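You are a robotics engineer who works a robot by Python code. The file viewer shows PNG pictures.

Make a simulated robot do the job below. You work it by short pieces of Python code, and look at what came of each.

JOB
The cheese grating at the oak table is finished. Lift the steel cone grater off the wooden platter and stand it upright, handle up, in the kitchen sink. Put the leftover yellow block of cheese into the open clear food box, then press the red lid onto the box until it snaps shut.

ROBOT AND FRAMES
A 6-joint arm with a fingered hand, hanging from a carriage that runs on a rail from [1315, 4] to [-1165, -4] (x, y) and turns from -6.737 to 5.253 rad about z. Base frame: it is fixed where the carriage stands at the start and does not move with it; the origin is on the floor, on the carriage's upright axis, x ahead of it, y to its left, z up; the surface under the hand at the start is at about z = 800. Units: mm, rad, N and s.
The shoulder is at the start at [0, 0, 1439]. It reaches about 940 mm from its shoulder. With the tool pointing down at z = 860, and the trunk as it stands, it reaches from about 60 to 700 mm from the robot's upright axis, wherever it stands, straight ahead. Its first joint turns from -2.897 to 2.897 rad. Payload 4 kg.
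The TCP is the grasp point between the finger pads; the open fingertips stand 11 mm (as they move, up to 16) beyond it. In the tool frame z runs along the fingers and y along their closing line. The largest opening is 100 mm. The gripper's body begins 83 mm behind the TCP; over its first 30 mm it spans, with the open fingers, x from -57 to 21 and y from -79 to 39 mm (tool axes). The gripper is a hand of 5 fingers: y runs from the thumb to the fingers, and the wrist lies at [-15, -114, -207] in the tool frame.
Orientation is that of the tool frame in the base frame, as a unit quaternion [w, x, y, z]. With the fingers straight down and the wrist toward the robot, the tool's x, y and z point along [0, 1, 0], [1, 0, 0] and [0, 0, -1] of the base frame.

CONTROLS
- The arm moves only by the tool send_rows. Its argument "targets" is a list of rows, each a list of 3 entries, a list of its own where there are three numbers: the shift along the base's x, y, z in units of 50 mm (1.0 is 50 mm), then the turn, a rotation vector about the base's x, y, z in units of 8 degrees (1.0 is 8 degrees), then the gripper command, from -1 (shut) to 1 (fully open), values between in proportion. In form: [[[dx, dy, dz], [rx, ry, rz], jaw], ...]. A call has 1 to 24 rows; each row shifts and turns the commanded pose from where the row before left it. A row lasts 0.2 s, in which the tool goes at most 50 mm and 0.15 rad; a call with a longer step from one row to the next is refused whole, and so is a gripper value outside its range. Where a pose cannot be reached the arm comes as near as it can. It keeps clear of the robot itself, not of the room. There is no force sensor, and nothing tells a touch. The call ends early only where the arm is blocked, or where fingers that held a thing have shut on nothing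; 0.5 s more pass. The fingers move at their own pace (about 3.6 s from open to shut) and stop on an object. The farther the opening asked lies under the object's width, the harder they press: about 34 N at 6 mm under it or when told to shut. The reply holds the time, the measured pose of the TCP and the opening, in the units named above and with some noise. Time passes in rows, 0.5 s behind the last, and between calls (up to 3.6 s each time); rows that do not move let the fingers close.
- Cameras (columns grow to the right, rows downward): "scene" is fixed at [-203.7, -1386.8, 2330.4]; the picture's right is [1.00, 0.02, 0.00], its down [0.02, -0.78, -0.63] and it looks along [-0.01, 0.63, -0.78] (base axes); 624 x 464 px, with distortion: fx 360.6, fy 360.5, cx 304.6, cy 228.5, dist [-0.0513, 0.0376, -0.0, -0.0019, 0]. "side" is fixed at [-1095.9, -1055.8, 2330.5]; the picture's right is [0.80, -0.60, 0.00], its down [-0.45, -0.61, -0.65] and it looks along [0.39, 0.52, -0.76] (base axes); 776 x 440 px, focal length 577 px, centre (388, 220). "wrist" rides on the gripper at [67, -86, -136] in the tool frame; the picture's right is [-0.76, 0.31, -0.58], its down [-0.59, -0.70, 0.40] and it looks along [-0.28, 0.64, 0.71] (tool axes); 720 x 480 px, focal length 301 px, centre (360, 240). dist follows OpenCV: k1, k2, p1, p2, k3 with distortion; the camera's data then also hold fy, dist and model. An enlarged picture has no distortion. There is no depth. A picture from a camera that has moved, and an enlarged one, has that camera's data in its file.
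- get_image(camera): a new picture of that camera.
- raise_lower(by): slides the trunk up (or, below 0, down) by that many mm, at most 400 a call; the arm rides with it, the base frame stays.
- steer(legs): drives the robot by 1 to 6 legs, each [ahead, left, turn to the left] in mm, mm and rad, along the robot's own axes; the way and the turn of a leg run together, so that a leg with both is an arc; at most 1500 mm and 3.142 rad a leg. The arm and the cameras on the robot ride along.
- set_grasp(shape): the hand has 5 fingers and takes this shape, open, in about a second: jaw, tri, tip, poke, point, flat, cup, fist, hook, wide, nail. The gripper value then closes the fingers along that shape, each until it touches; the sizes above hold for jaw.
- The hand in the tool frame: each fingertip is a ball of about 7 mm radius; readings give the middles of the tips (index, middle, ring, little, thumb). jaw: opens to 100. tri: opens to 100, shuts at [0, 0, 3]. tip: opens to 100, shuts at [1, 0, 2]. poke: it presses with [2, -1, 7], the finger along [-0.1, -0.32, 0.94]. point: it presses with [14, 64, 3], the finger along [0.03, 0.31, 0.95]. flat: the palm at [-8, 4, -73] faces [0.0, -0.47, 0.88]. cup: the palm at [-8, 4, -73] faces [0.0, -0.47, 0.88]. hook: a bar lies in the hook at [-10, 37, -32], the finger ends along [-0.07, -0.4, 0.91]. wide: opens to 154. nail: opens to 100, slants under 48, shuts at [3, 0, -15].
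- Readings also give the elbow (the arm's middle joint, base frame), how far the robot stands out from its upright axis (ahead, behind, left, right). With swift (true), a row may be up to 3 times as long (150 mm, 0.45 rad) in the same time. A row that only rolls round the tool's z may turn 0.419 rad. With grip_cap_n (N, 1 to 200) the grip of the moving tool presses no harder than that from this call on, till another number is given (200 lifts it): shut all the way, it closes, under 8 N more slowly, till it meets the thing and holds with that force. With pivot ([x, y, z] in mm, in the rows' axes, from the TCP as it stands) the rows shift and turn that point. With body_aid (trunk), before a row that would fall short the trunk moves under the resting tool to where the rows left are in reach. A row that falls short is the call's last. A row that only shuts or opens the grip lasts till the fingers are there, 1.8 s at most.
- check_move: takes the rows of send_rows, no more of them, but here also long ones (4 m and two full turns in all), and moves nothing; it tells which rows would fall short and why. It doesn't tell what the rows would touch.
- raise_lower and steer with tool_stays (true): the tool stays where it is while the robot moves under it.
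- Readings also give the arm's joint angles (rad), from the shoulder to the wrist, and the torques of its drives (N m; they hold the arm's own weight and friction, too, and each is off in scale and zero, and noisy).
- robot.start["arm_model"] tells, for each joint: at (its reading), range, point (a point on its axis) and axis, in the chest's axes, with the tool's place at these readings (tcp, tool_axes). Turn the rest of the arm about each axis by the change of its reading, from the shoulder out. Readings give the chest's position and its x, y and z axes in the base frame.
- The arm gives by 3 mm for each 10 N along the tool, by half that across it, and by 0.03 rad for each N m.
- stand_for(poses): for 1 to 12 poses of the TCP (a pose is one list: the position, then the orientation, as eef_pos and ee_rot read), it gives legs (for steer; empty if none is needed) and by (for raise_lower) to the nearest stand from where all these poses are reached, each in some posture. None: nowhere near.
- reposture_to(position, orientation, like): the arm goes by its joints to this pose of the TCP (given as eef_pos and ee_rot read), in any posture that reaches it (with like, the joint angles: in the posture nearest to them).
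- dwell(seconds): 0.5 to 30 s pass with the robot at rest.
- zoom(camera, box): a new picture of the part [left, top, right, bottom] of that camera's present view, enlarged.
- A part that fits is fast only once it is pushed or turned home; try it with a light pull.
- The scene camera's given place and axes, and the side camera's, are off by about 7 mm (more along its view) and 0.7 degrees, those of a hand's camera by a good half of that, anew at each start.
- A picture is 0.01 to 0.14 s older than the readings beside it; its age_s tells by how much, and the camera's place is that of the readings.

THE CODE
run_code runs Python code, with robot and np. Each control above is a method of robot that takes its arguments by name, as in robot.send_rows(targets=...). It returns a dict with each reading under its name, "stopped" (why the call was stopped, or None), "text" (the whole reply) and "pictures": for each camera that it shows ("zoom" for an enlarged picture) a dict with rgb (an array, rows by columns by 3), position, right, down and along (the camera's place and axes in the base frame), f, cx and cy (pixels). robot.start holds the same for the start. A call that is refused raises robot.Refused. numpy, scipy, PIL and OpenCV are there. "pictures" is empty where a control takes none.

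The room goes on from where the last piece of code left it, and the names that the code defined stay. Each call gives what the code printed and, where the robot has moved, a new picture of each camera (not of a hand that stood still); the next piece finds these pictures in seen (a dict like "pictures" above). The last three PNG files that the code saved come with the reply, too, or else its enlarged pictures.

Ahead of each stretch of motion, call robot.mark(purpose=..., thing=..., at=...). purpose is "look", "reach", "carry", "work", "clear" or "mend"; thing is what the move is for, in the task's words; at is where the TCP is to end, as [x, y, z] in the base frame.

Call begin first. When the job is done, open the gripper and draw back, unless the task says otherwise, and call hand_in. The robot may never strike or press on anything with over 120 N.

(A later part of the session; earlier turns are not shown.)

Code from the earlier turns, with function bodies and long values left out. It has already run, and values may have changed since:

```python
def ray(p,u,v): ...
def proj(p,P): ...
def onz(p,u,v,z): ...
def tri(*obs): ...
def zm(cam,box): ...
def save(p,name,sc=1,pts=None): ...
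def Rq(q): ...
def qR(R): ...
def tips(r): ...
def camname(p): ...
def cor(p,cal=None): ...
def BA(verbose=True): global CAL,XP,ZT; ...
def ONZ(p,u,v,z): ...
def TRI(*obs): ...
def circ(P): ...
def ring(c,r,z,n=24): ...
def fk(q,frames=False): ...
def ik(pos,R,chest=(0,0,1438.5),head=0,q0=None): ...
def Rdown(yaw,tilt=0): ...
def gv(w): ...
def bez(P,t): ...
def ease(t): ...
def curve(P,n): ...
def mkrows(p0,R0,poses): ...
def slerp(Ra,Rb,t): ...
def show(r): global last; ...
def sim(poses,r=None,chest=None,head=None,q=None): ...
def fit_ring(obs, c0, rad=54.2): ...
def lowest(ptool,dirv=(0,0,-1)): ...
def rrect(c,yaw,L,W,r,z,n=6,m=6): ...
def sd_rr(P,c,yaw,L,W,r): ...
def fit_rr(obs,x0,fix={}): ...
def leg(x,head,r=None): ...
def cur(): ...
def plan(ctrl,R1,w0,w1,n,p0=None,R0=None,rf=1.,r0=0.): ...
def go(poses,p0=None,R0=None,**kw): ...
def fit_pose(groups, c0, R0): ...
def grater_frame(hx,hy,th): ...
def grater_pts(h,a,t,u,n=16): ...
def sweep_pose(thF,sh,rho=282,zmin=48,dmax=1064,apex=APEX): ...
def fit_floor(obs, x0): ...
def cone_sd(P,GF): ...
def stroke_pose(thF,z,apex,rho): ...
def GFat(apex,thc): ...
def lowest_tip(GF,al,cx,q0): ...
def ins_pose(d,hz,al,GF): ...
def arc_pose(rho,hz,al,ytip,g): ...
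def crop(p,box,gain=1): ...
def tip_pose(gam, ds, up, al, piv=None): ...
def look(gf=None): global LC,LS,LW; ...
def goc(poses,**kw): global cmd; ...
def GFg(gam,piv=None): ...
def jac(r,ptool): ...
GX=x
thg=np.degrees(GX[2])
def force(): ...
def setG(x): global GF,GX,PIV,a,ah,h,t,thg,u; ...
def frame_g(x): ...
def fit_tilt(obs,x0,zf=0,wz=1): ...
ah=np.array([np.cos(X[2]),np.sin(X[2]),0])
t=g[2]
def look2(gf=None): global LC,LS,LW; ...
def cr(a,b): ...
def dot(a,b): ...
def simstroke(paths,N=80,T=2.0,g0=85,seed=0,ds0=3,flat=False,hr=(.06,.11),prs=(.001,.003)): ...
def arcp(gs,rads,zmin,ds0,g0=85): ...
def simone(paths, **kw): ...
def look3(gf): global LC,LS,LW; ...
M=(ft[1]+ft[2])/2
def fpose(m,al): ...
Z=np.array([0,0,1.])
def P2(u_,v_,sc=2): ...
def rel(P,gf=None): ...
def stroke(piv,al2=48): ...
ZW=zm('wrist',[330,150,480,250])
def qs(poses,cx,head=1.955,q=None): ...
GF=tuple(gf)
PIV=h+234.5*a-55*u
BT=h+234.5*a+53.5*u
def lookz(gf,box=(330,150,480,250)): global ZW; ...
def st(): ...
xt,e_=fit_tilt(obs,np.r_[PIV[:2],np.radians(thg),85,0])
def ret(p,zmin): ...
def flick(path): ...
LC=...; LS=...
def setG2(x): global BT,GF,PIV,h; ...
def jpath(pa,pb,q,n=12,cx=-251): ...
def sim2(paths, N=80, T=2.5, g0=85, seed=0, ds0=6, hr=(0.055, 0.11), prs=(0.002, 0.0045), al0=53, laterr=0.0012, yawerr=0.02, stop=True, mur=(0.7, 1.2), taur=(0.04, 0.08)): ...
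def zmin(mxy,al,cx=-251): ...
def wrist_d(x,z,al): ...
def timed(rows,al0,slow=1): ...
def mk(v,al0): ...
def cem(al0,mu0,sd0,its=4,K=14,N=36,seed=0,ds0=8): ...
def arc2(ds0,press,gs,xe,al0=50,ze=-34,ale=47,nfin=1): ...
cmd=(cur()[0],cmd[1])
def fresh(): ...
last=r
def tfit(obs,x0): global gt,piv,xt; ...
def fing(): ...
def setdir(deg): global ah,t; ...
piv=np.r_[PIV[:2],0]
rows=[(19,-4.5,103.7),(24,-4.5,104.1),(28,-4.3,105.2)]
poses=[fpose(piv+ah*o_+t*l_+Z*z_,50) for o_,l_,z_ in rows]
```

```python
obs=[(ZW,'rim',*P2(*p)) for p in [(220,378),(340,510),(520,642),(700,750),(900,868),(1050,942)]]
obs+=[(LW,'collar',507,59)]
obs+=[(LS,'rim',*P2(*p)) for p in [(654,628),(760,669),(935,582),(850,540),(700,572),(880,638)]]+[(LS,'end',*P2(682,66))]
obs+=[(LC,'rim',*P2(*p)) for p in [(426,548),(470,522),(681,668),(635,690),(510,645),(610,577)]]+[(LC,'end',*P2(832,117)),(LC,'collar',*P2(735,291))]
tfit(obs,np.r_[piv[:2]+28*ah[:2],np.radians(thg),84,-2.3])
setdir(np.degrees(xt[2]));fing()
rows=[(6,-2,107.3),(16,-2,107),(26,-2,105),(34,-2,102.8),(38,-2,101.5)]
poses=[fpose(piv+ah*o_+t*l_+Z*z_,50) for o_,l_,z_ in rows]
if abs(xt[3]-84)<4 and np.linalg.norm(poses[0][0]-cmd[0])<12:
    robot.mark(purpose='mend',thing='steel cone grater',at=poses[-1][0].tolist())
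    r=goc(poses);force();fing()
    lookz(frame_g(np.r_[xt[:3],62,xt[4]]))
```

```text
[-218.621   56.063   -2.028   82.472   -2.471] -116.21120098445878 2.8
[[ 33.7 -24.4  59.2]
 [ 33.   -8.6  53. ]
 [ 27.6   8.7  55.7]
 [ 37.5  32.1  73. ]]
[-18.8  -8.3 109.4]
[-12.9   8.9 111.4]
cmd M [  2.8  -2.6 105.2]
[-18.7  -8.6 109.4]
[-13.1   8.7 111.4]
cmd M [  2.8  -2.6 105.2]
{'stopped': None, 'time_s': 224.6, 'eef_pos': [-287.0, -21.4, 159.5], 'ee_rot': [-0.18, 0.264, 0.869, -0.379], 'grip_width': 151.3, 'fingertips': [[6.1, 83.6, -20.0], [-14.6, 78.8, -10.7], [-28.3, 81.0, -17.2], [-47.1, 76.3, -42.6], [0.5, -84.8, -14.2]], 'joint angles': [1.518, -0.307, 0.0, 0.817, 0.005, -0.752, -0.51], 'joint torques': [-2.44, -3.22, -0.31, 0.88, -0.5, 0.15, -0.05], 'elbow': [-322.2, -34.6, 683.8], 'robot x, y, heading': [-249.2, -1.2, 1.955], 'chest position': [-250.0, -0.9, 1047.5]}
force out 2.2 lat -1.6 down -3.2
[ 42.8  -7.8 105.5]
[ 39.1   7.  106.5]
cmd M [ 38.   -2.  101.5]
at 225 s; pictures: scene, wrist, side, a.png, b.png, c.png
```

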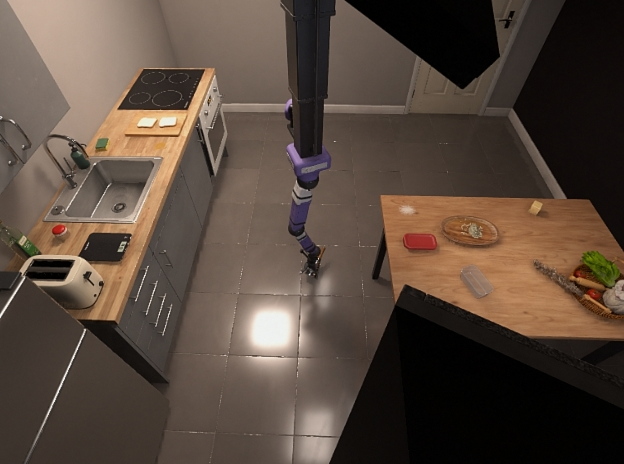

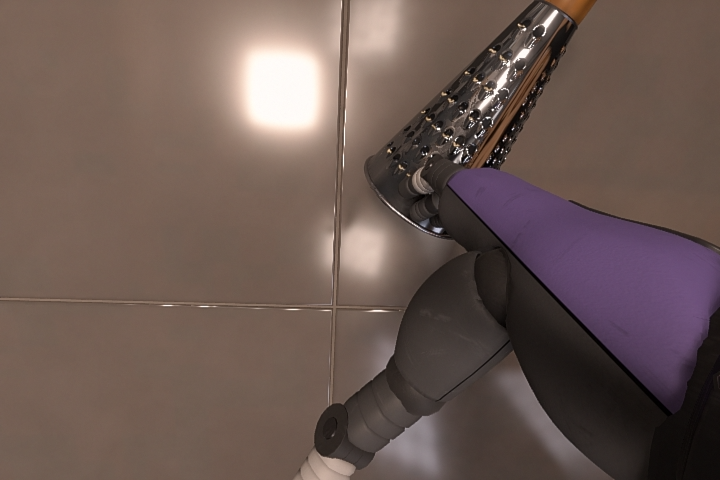

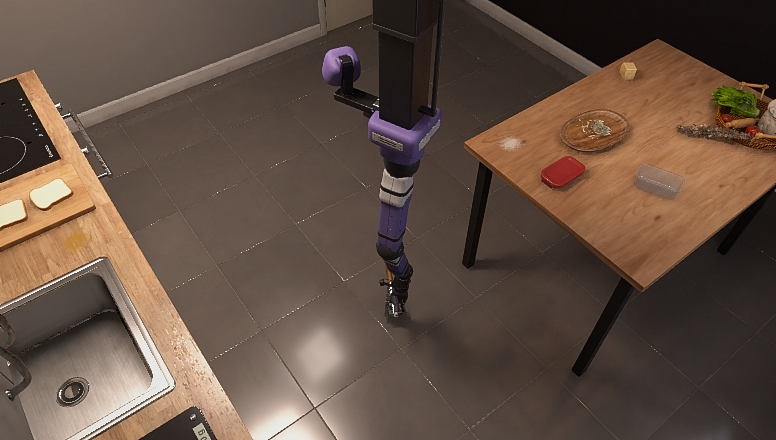

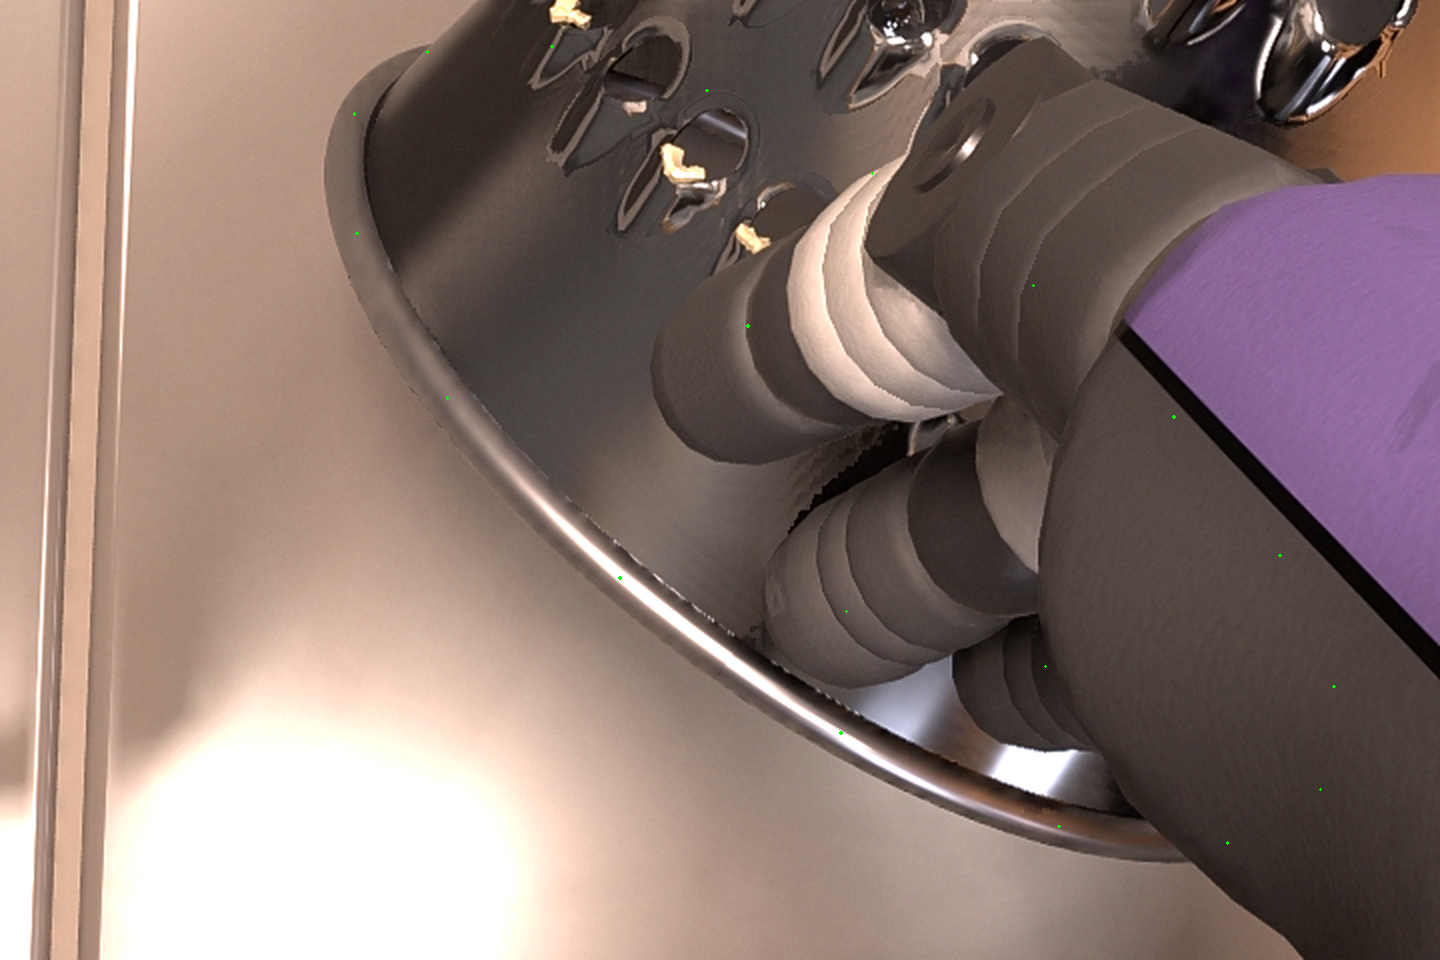

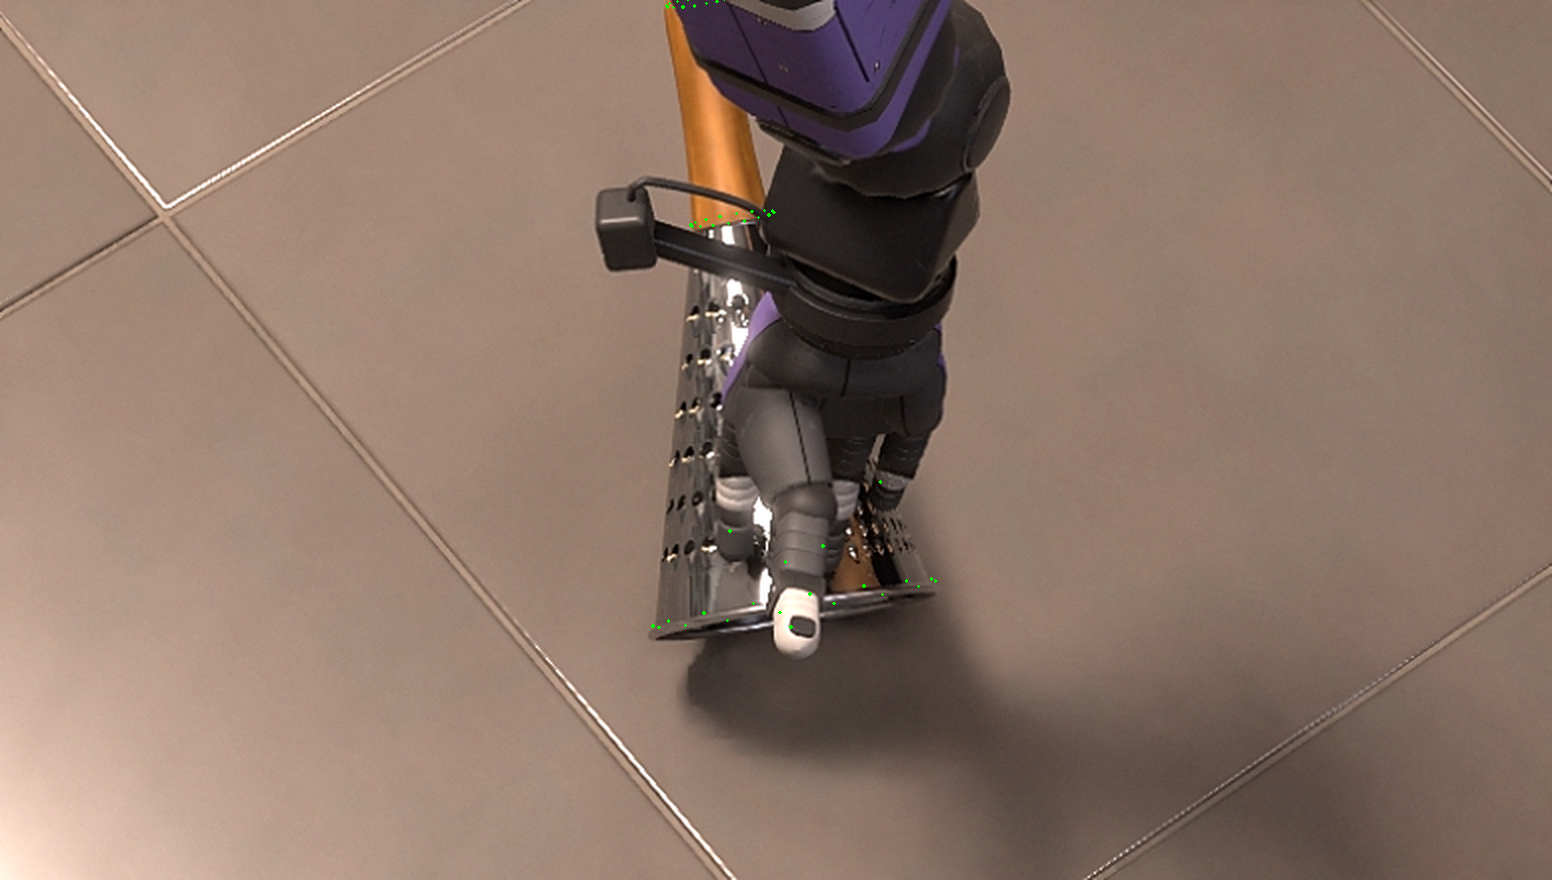

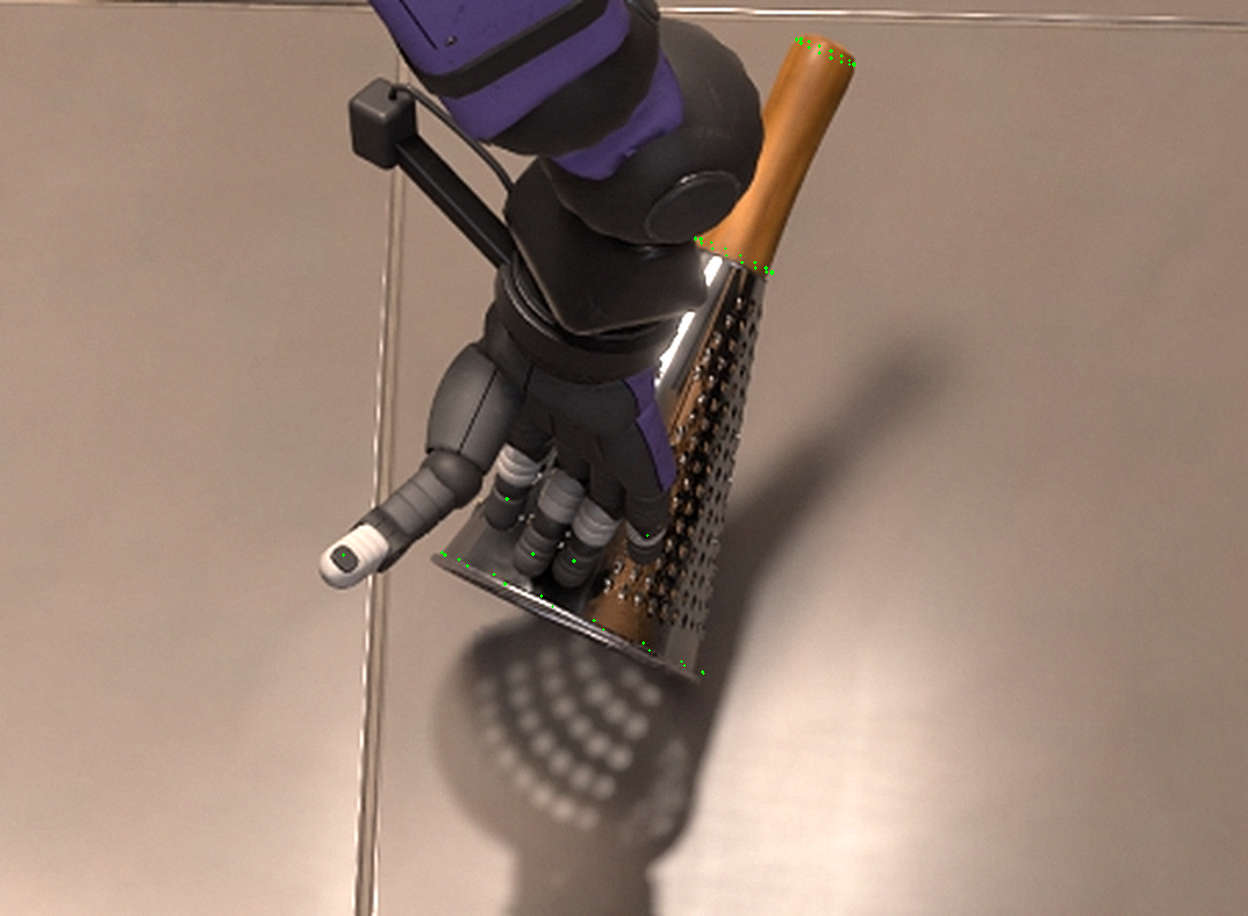

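```python
rows=[(43,-1.7,100.7),(48,-1.4,99.0),(52.5,-1.2,96.8),(56,-1,94),(58.5,-1,91),(60,-1,88.5),(60.5,-1,87.5)]
poses=[fpose(piv+ah*o_+t*l_+Z*z_,50) for o_,l_,z_ in rows]
robot.mark(purpose='mend',thing='steel cone grater',at=poses[-1][0].tolist())
r=goc(poses);force();fing()
lookz(frame_g(np.r_[xt[:2]-4*ah[:2],xt[2],46,xt[4]]))
```

```text
{'stopped': None, 'time_s': 226.9, 'eef_pos': [-295.8, -44.4, 144.7], 'ee_rot': [-0.184, 0.259, 0.865, -0.387], 'grip_width': 153.2, 'fingertips': [[6.1, 83.6, -20.0], [-10.1, 86.3, -17.4], [-29.0, 86.0, -21.0], [-47.1, 76.3, -42.6], [0.5, -84.8, -14.2]], 'joint angles': [1.731, -0.237, 0.0, 0.63, 0.08, -0.646, -0.763], 'joint torques': [-2.5, -3.24, 0.28, 0.64, -0.19, -0.33, -0.01], 'elbow': [-300.1, -15.0, 675.0], 'robot x, y, heading': [-249.1, -1.2, 1.955], 'chest position': [-250.0, -0.8, 1047.6]}
force out 2.6 lat -1.5 down -2.1
[57.6 -9.2 88.4]
[58.5 10.  88.7]
cmd M [60.5 -1.  87.5]
at 227 s; pictures: scene, wrist, side, a.png, b.png, c.png
```

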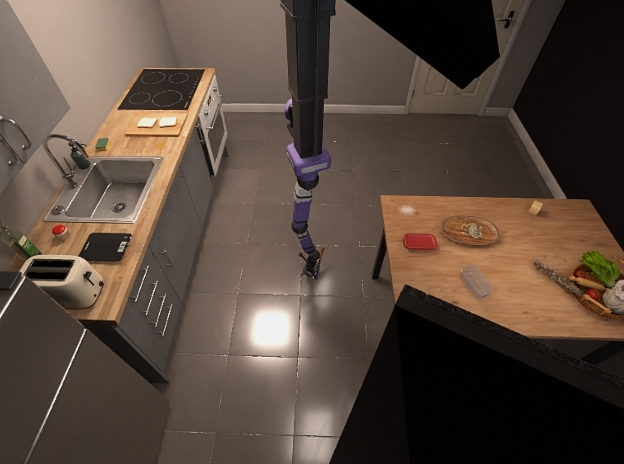

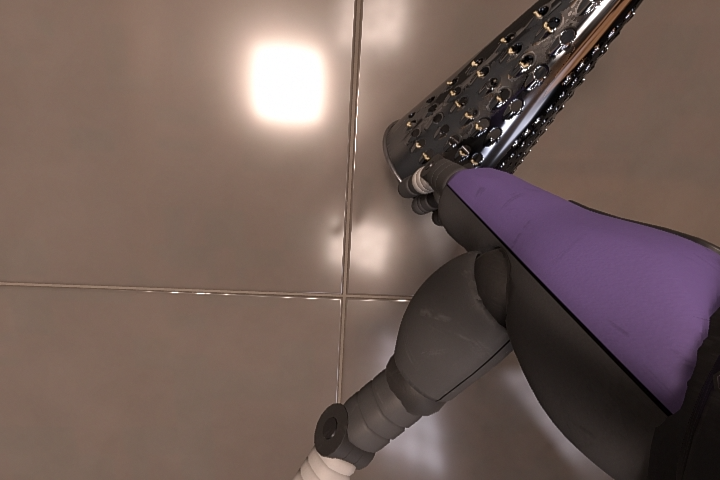

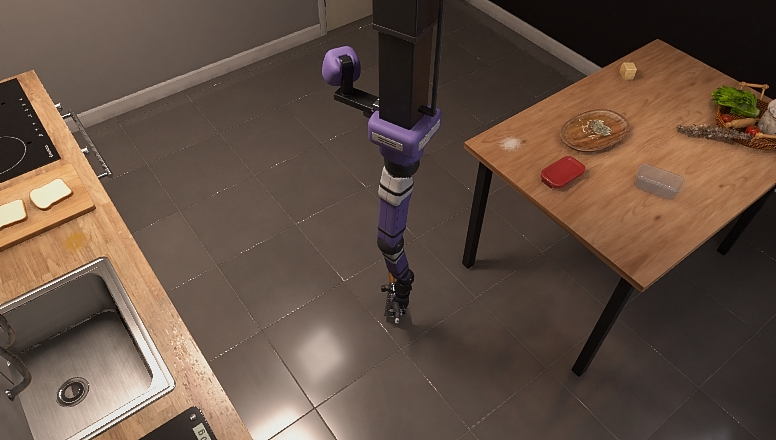

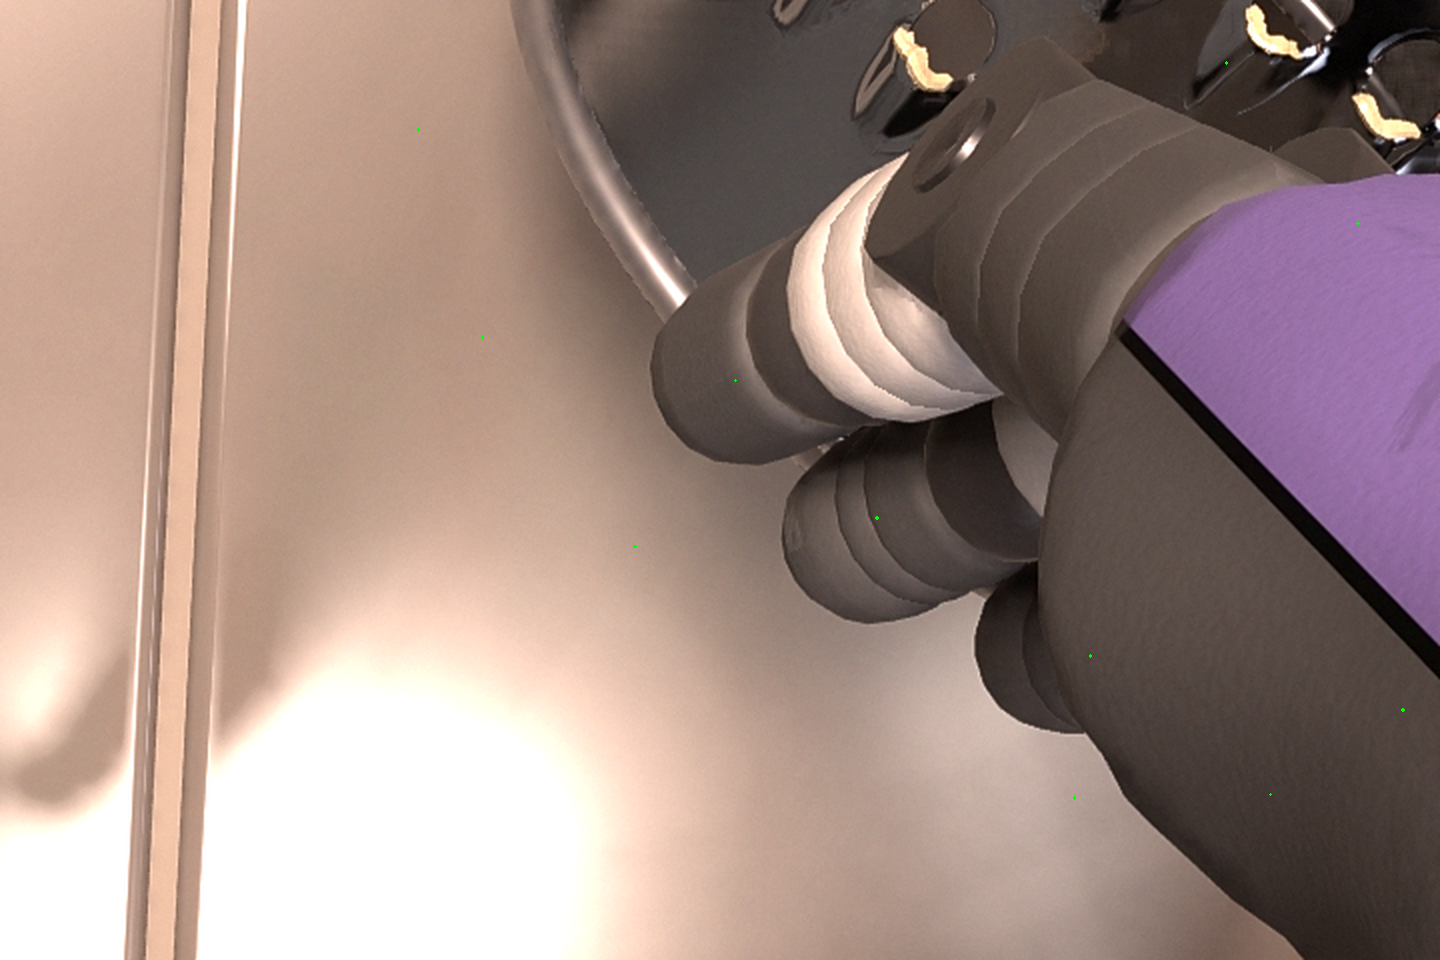

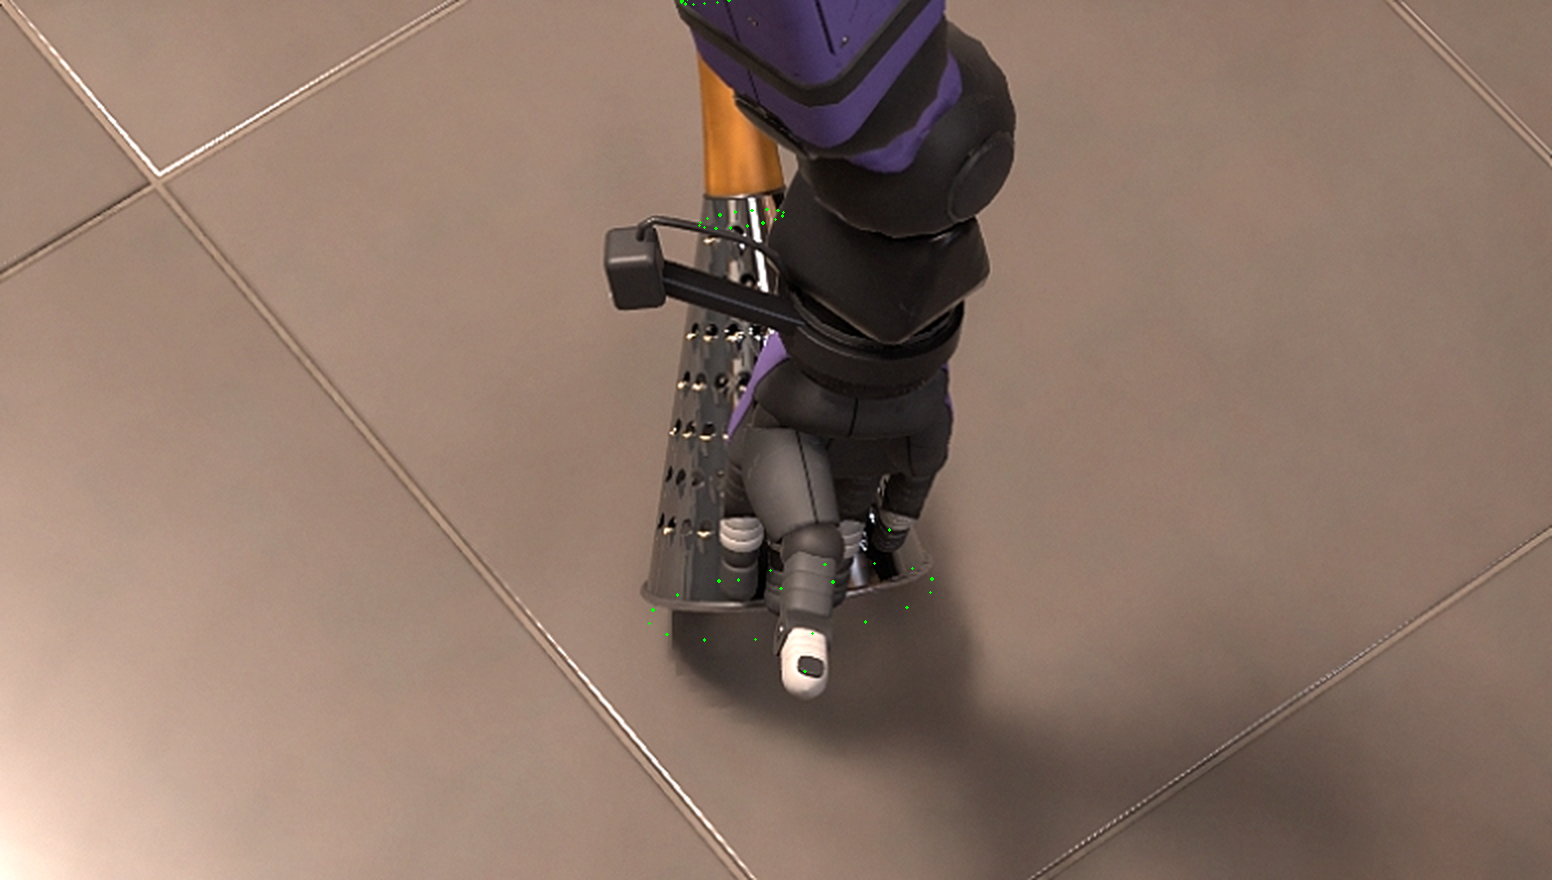

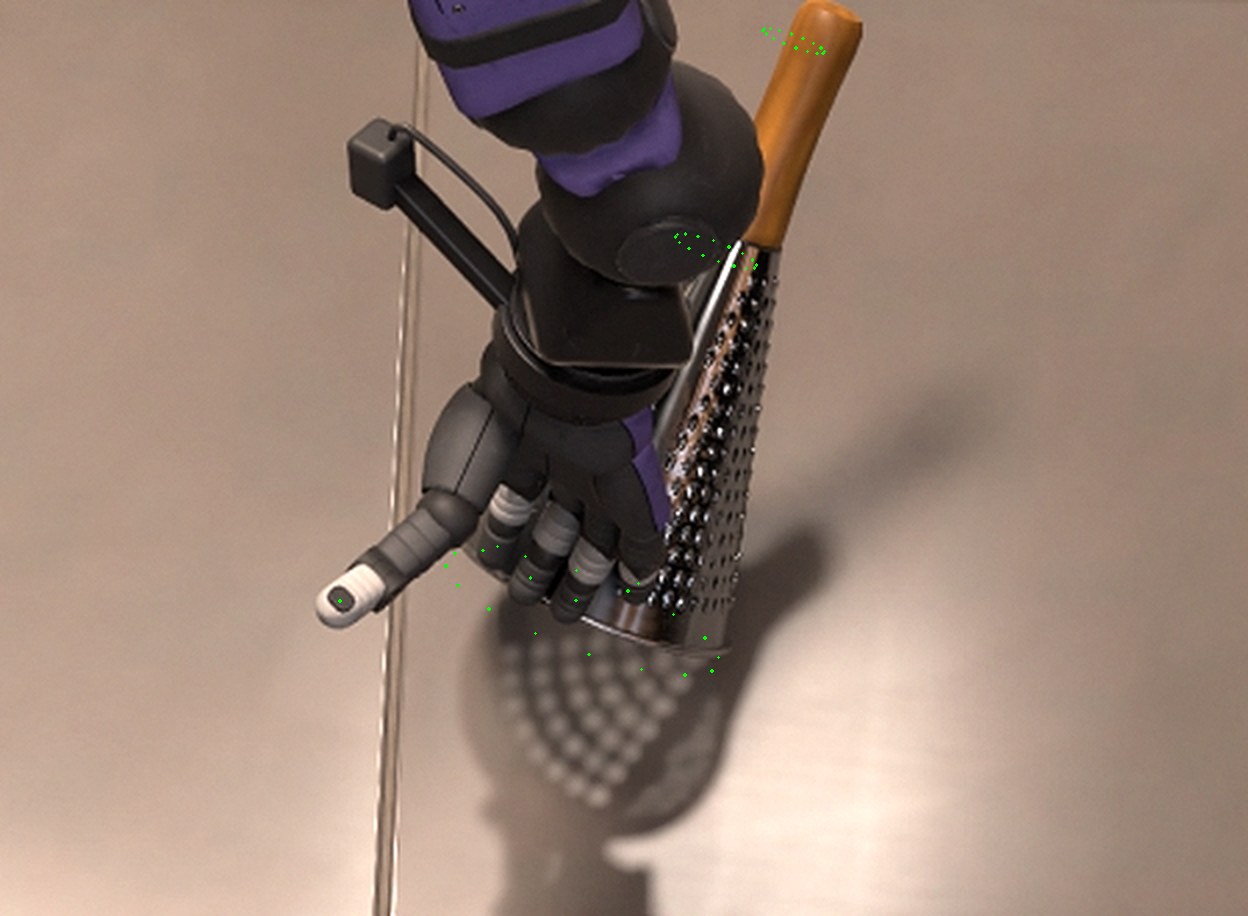

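```python
obs=[(ZW,'rim',*P2(*p)) for p in [(533,10),(570,130),(625,230),(675,297)]]+[(LW,'rim',385,140)]
obs+=[(LS,'rim',*P2(*p)) for p in [(645,597),(700,607),(760,604),(880,585),(928,566)]]+[(LS,'collar',*P2(745,192))]
obs+=[(LC,'rim',*P2(*p)) for p in [(466,545),(600,627),(690,652),(727,650)]]+[(LC,'end',*P2(832,16))]
piv0=piv.copy();tfit(obs,np.r_[xt[:2]-15*ah[:2],xt[2],51,-2.3]);piv=piv0
rows=[(58.5,-.5,77,50),(57,-.5,73.6,49.5)]
poses=[fpose(piv+ah*o_+t*l_+Z*z_,al) for o_,l_,z_,al in rows];sim(poses)
robot.mark(purpose='mend',thing='steel cone grater',at=poses[-1][0].tolist())
r=goc(poses);force();fing()
lookz(frame_g(np.r_[piv[:2]-28*ah[:2],xt[2],39,xt[4]]))
```

```text
[-208.678   68.811   -2.055   46.808   -1.879] -117.72681735476222 1.3
[[ 12.6 -26.   63.6]
 [  6.8 -10.5  61.3]
 [  6.8   8.7  61.7]
 [ 25.   30.5  70.6]]
[ 73.4 -12.5  88.4]
[74.3  6.7 88.7]
cmd M [76.3 -4.3 87.5]
[-295.  -42.  133.] [ 1.7  -0.14  0.    0.41  0.07 -0.53 -0.72] 0.0 [-263.   -4.  675.] [-210.    4.  349.]
[-295.  -42.  129.] [ 1.73 -0.07  0.    0.26  0.07 -0.44 -0.74] 0.0 [-238.    2.  675.] [-211.    3.  346.]
{'stopped': None, 'time_s': 228.6, 'eef_pos': [-293.8, -41.4, 128.9], 'ee_rot': [-0.183, 0.262, 0.867, -0.383], 'grip_width': 153.5, 'fingertips': [[6.1, 83.6, -20.0], [-10.8, 83.9, -16.5], [-28.4, 85.0, -19.7], [-47.1, 76.3, -42.6], [0.5, -84.8, -14.2]], 'joint angles': [1.747, -0.099, 0.0, 0.335, 0.072, -0.48, -0.764], 'joint torques': [-1.61, -2.62, -0.21, -0.89, 0.03, -0.49, -0.11], 'elbow': [-252.4, -1.3, 674.5], 'robot x, y, heading': [-249.2, -1.2, 1.955], 'chest position': [-249.9, -0.7, 1047.6]}
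force out 2.8 lat -1.4 down 17.8
[55.9 -7.8 74.5]
[56.  10.1 73.6]
cmd M [57.  -0.5 73.6]
at 229 s; pictures: scene, wrist, side, a.png, b.png, c.png
```

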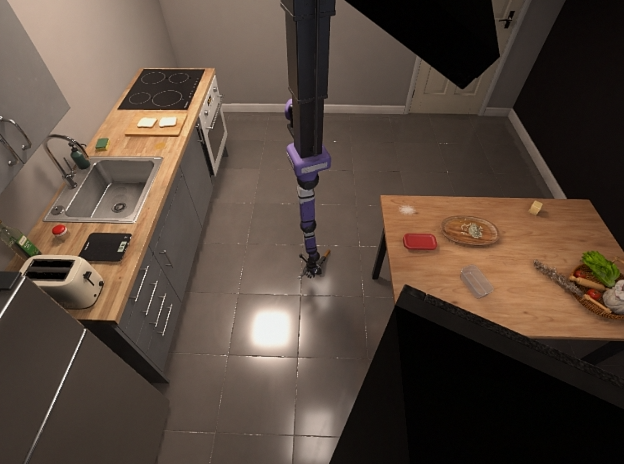

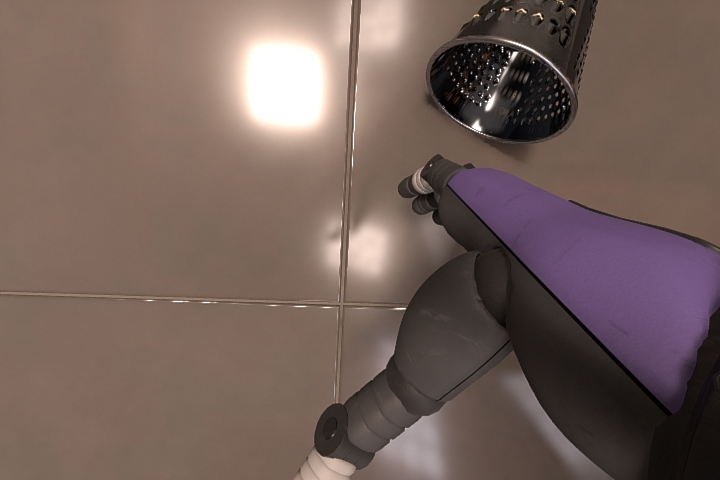

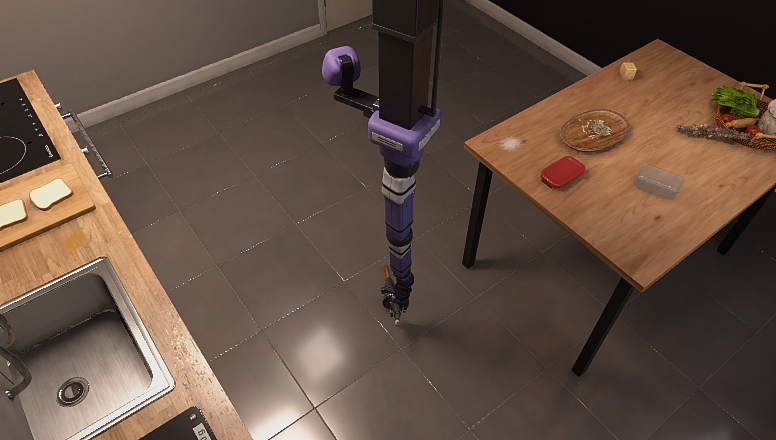

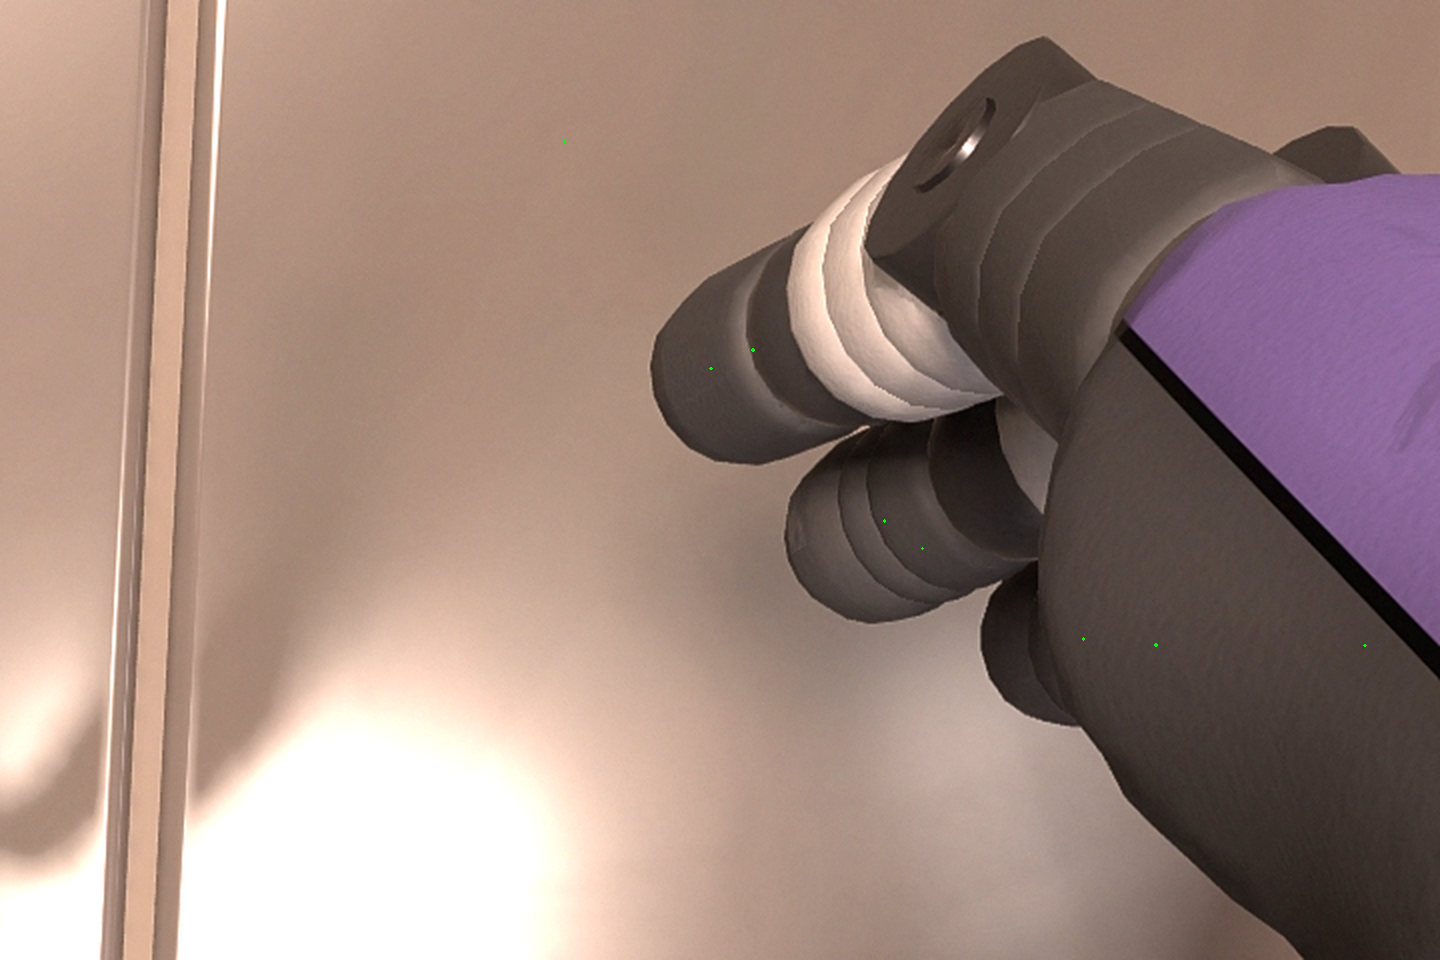

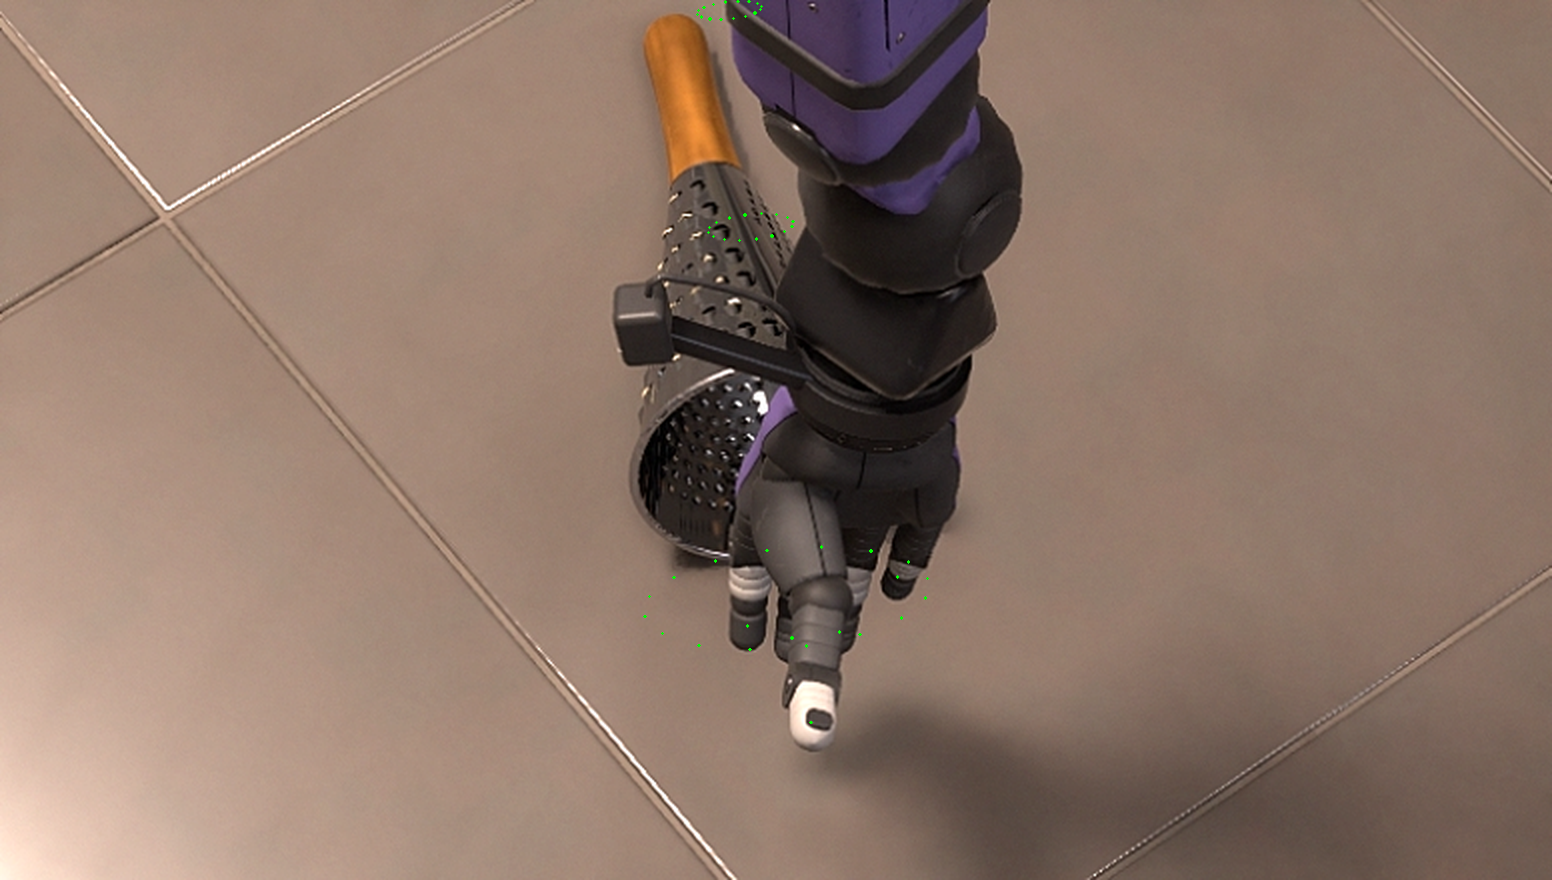

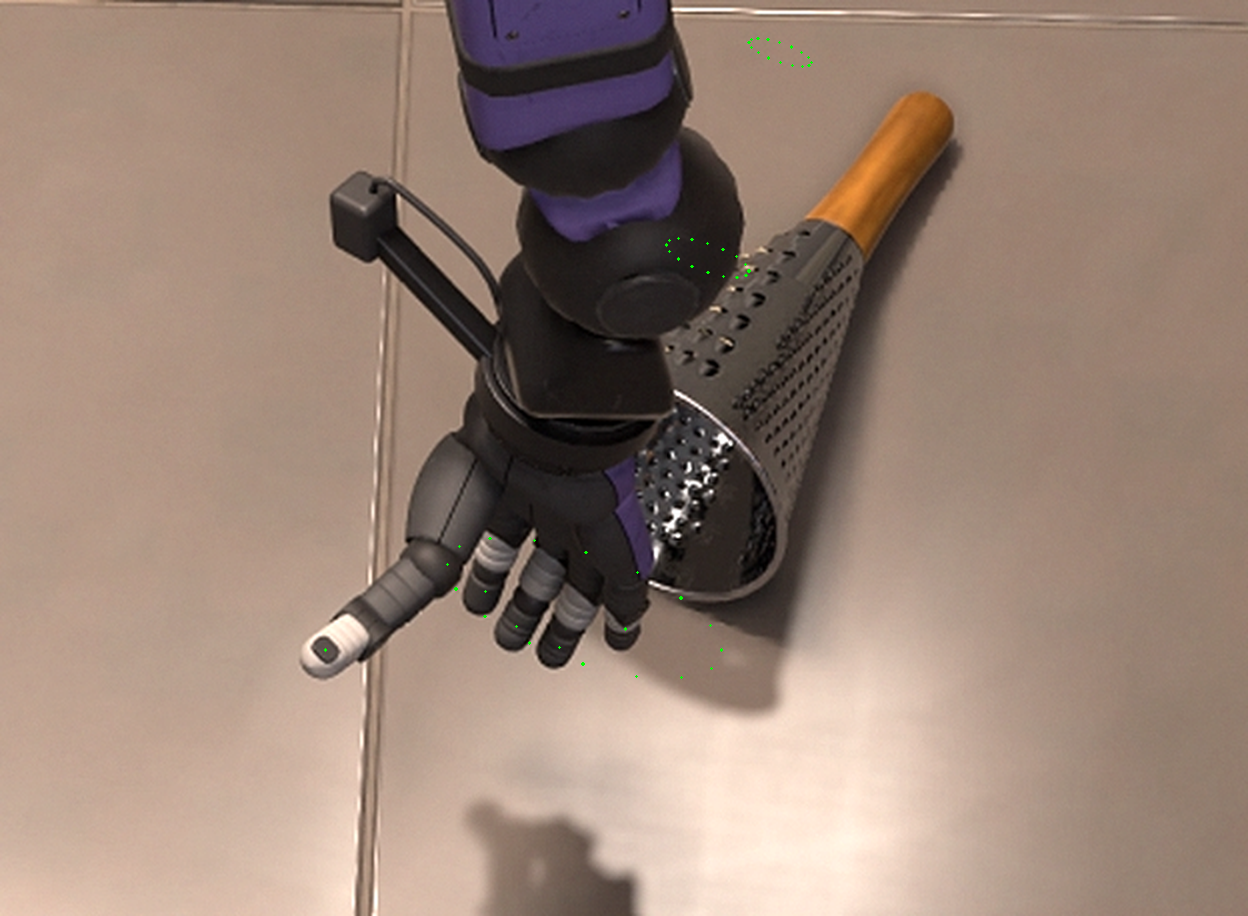

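```python
obs=[(LW,'rim',*p) for p in [(427,75),(445,46),(490,38),(545,57),(576,100),(558,131),(515,142),(460,123)]]
obs+=[(LS,'rim',*P2(*p)) for p in [(634,478),(660,530),(720,556),(672,402)]]+[(LS,'collar',*P2(704,176)),(LS,'end',*P2(674,35))]
obs+=[(LC,'rim',*P2(*p)) for p in [(685,397),(750,452),(783,530),(722,599),(660,587)]]+[(LC,'end',*P2(925,115)),(LC,'collar',*P2(832,241))]
x6,e_=fit_floor(obs,GX[:3]);print(x6,e_,np.degrees(x6[2]))
aho,to=ah.copy(),t.copy();setG2(x6);print(PIV,(PIV-piv)@aho,(PIV-piv)@to,BT)
tg=BT-3.5*ah-1.2*t;tg[2]=117.5
mc=cmd[0]+cmd[1].apply(M)
poses=[fpose(np.r_[(mc+(tg-mc)*k)[:2],z_],50) for k,z_ in [(.03,78),(.15,92),(.4,112),(.7,123),(.92,122),(1,118),(1,117.5)]]
robot.mark(purpose='mend',thing='steel cone grater',at=poses[-1][0].tolist())
r=goc(poses)
print(tips(last)[:3]);print(rel(tips(last)[:3]));piv=np.r_[PIV[:2],0];fing()
lookz(GF)
```

```text
[-95.343 294.077  -2.035  -3.545] 1.5 -116.60819446008645
[-203.075   79.019   -5.155] -27.461327474179615 3.808527818658525 [-194.47    96.195  101.63 ]
{'stopped': None, 'time_s': 230.5, 'eef_pos': [-244.7, 53.0, 173.6], 'ee_rot': [-0.188, 0.271, 0.861, -0.386], 'grip_width': 153.5, 'fingertips': [[6.1, 83.6, -20.0], [-10.8, 83.9, -16.5], [-28.4, 85.0, -19.7], [-47.1, 76.3, -42.6], [0.5, -84.8, -14.2]], 'joint angles': [1.204, -0.183, 0.0, 0.82, -0.117, -0.888, -0.091], 'joint torques': [-2.22, -0.56, -0.29, 2.14, -0.41, -0.37, 0.0], 'elbow': [-271.8, -23.4, 675.2], 'robot x, y, heading': [-249.2, -1.2, 1.955], 'chest position': [-250.1, -0.9, 1047.6]}
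[[-211.899  114.376  122.775]
 [-200.45   102.223  118.399]
 [-184.622   93.858  117.557]]
[[  4.6 -23.7  75.8]
 [ -0.3  -8.   70.5]
 [ -0.5   9.9  69.6]]
[-21.9  -8.  118.4]
[-21.5   9.9 117.6]
cmd M [-22.7  -1.2 117.5]
at 230 s; pictures: scene, wrist, side, a.png, b.png, c.png
```

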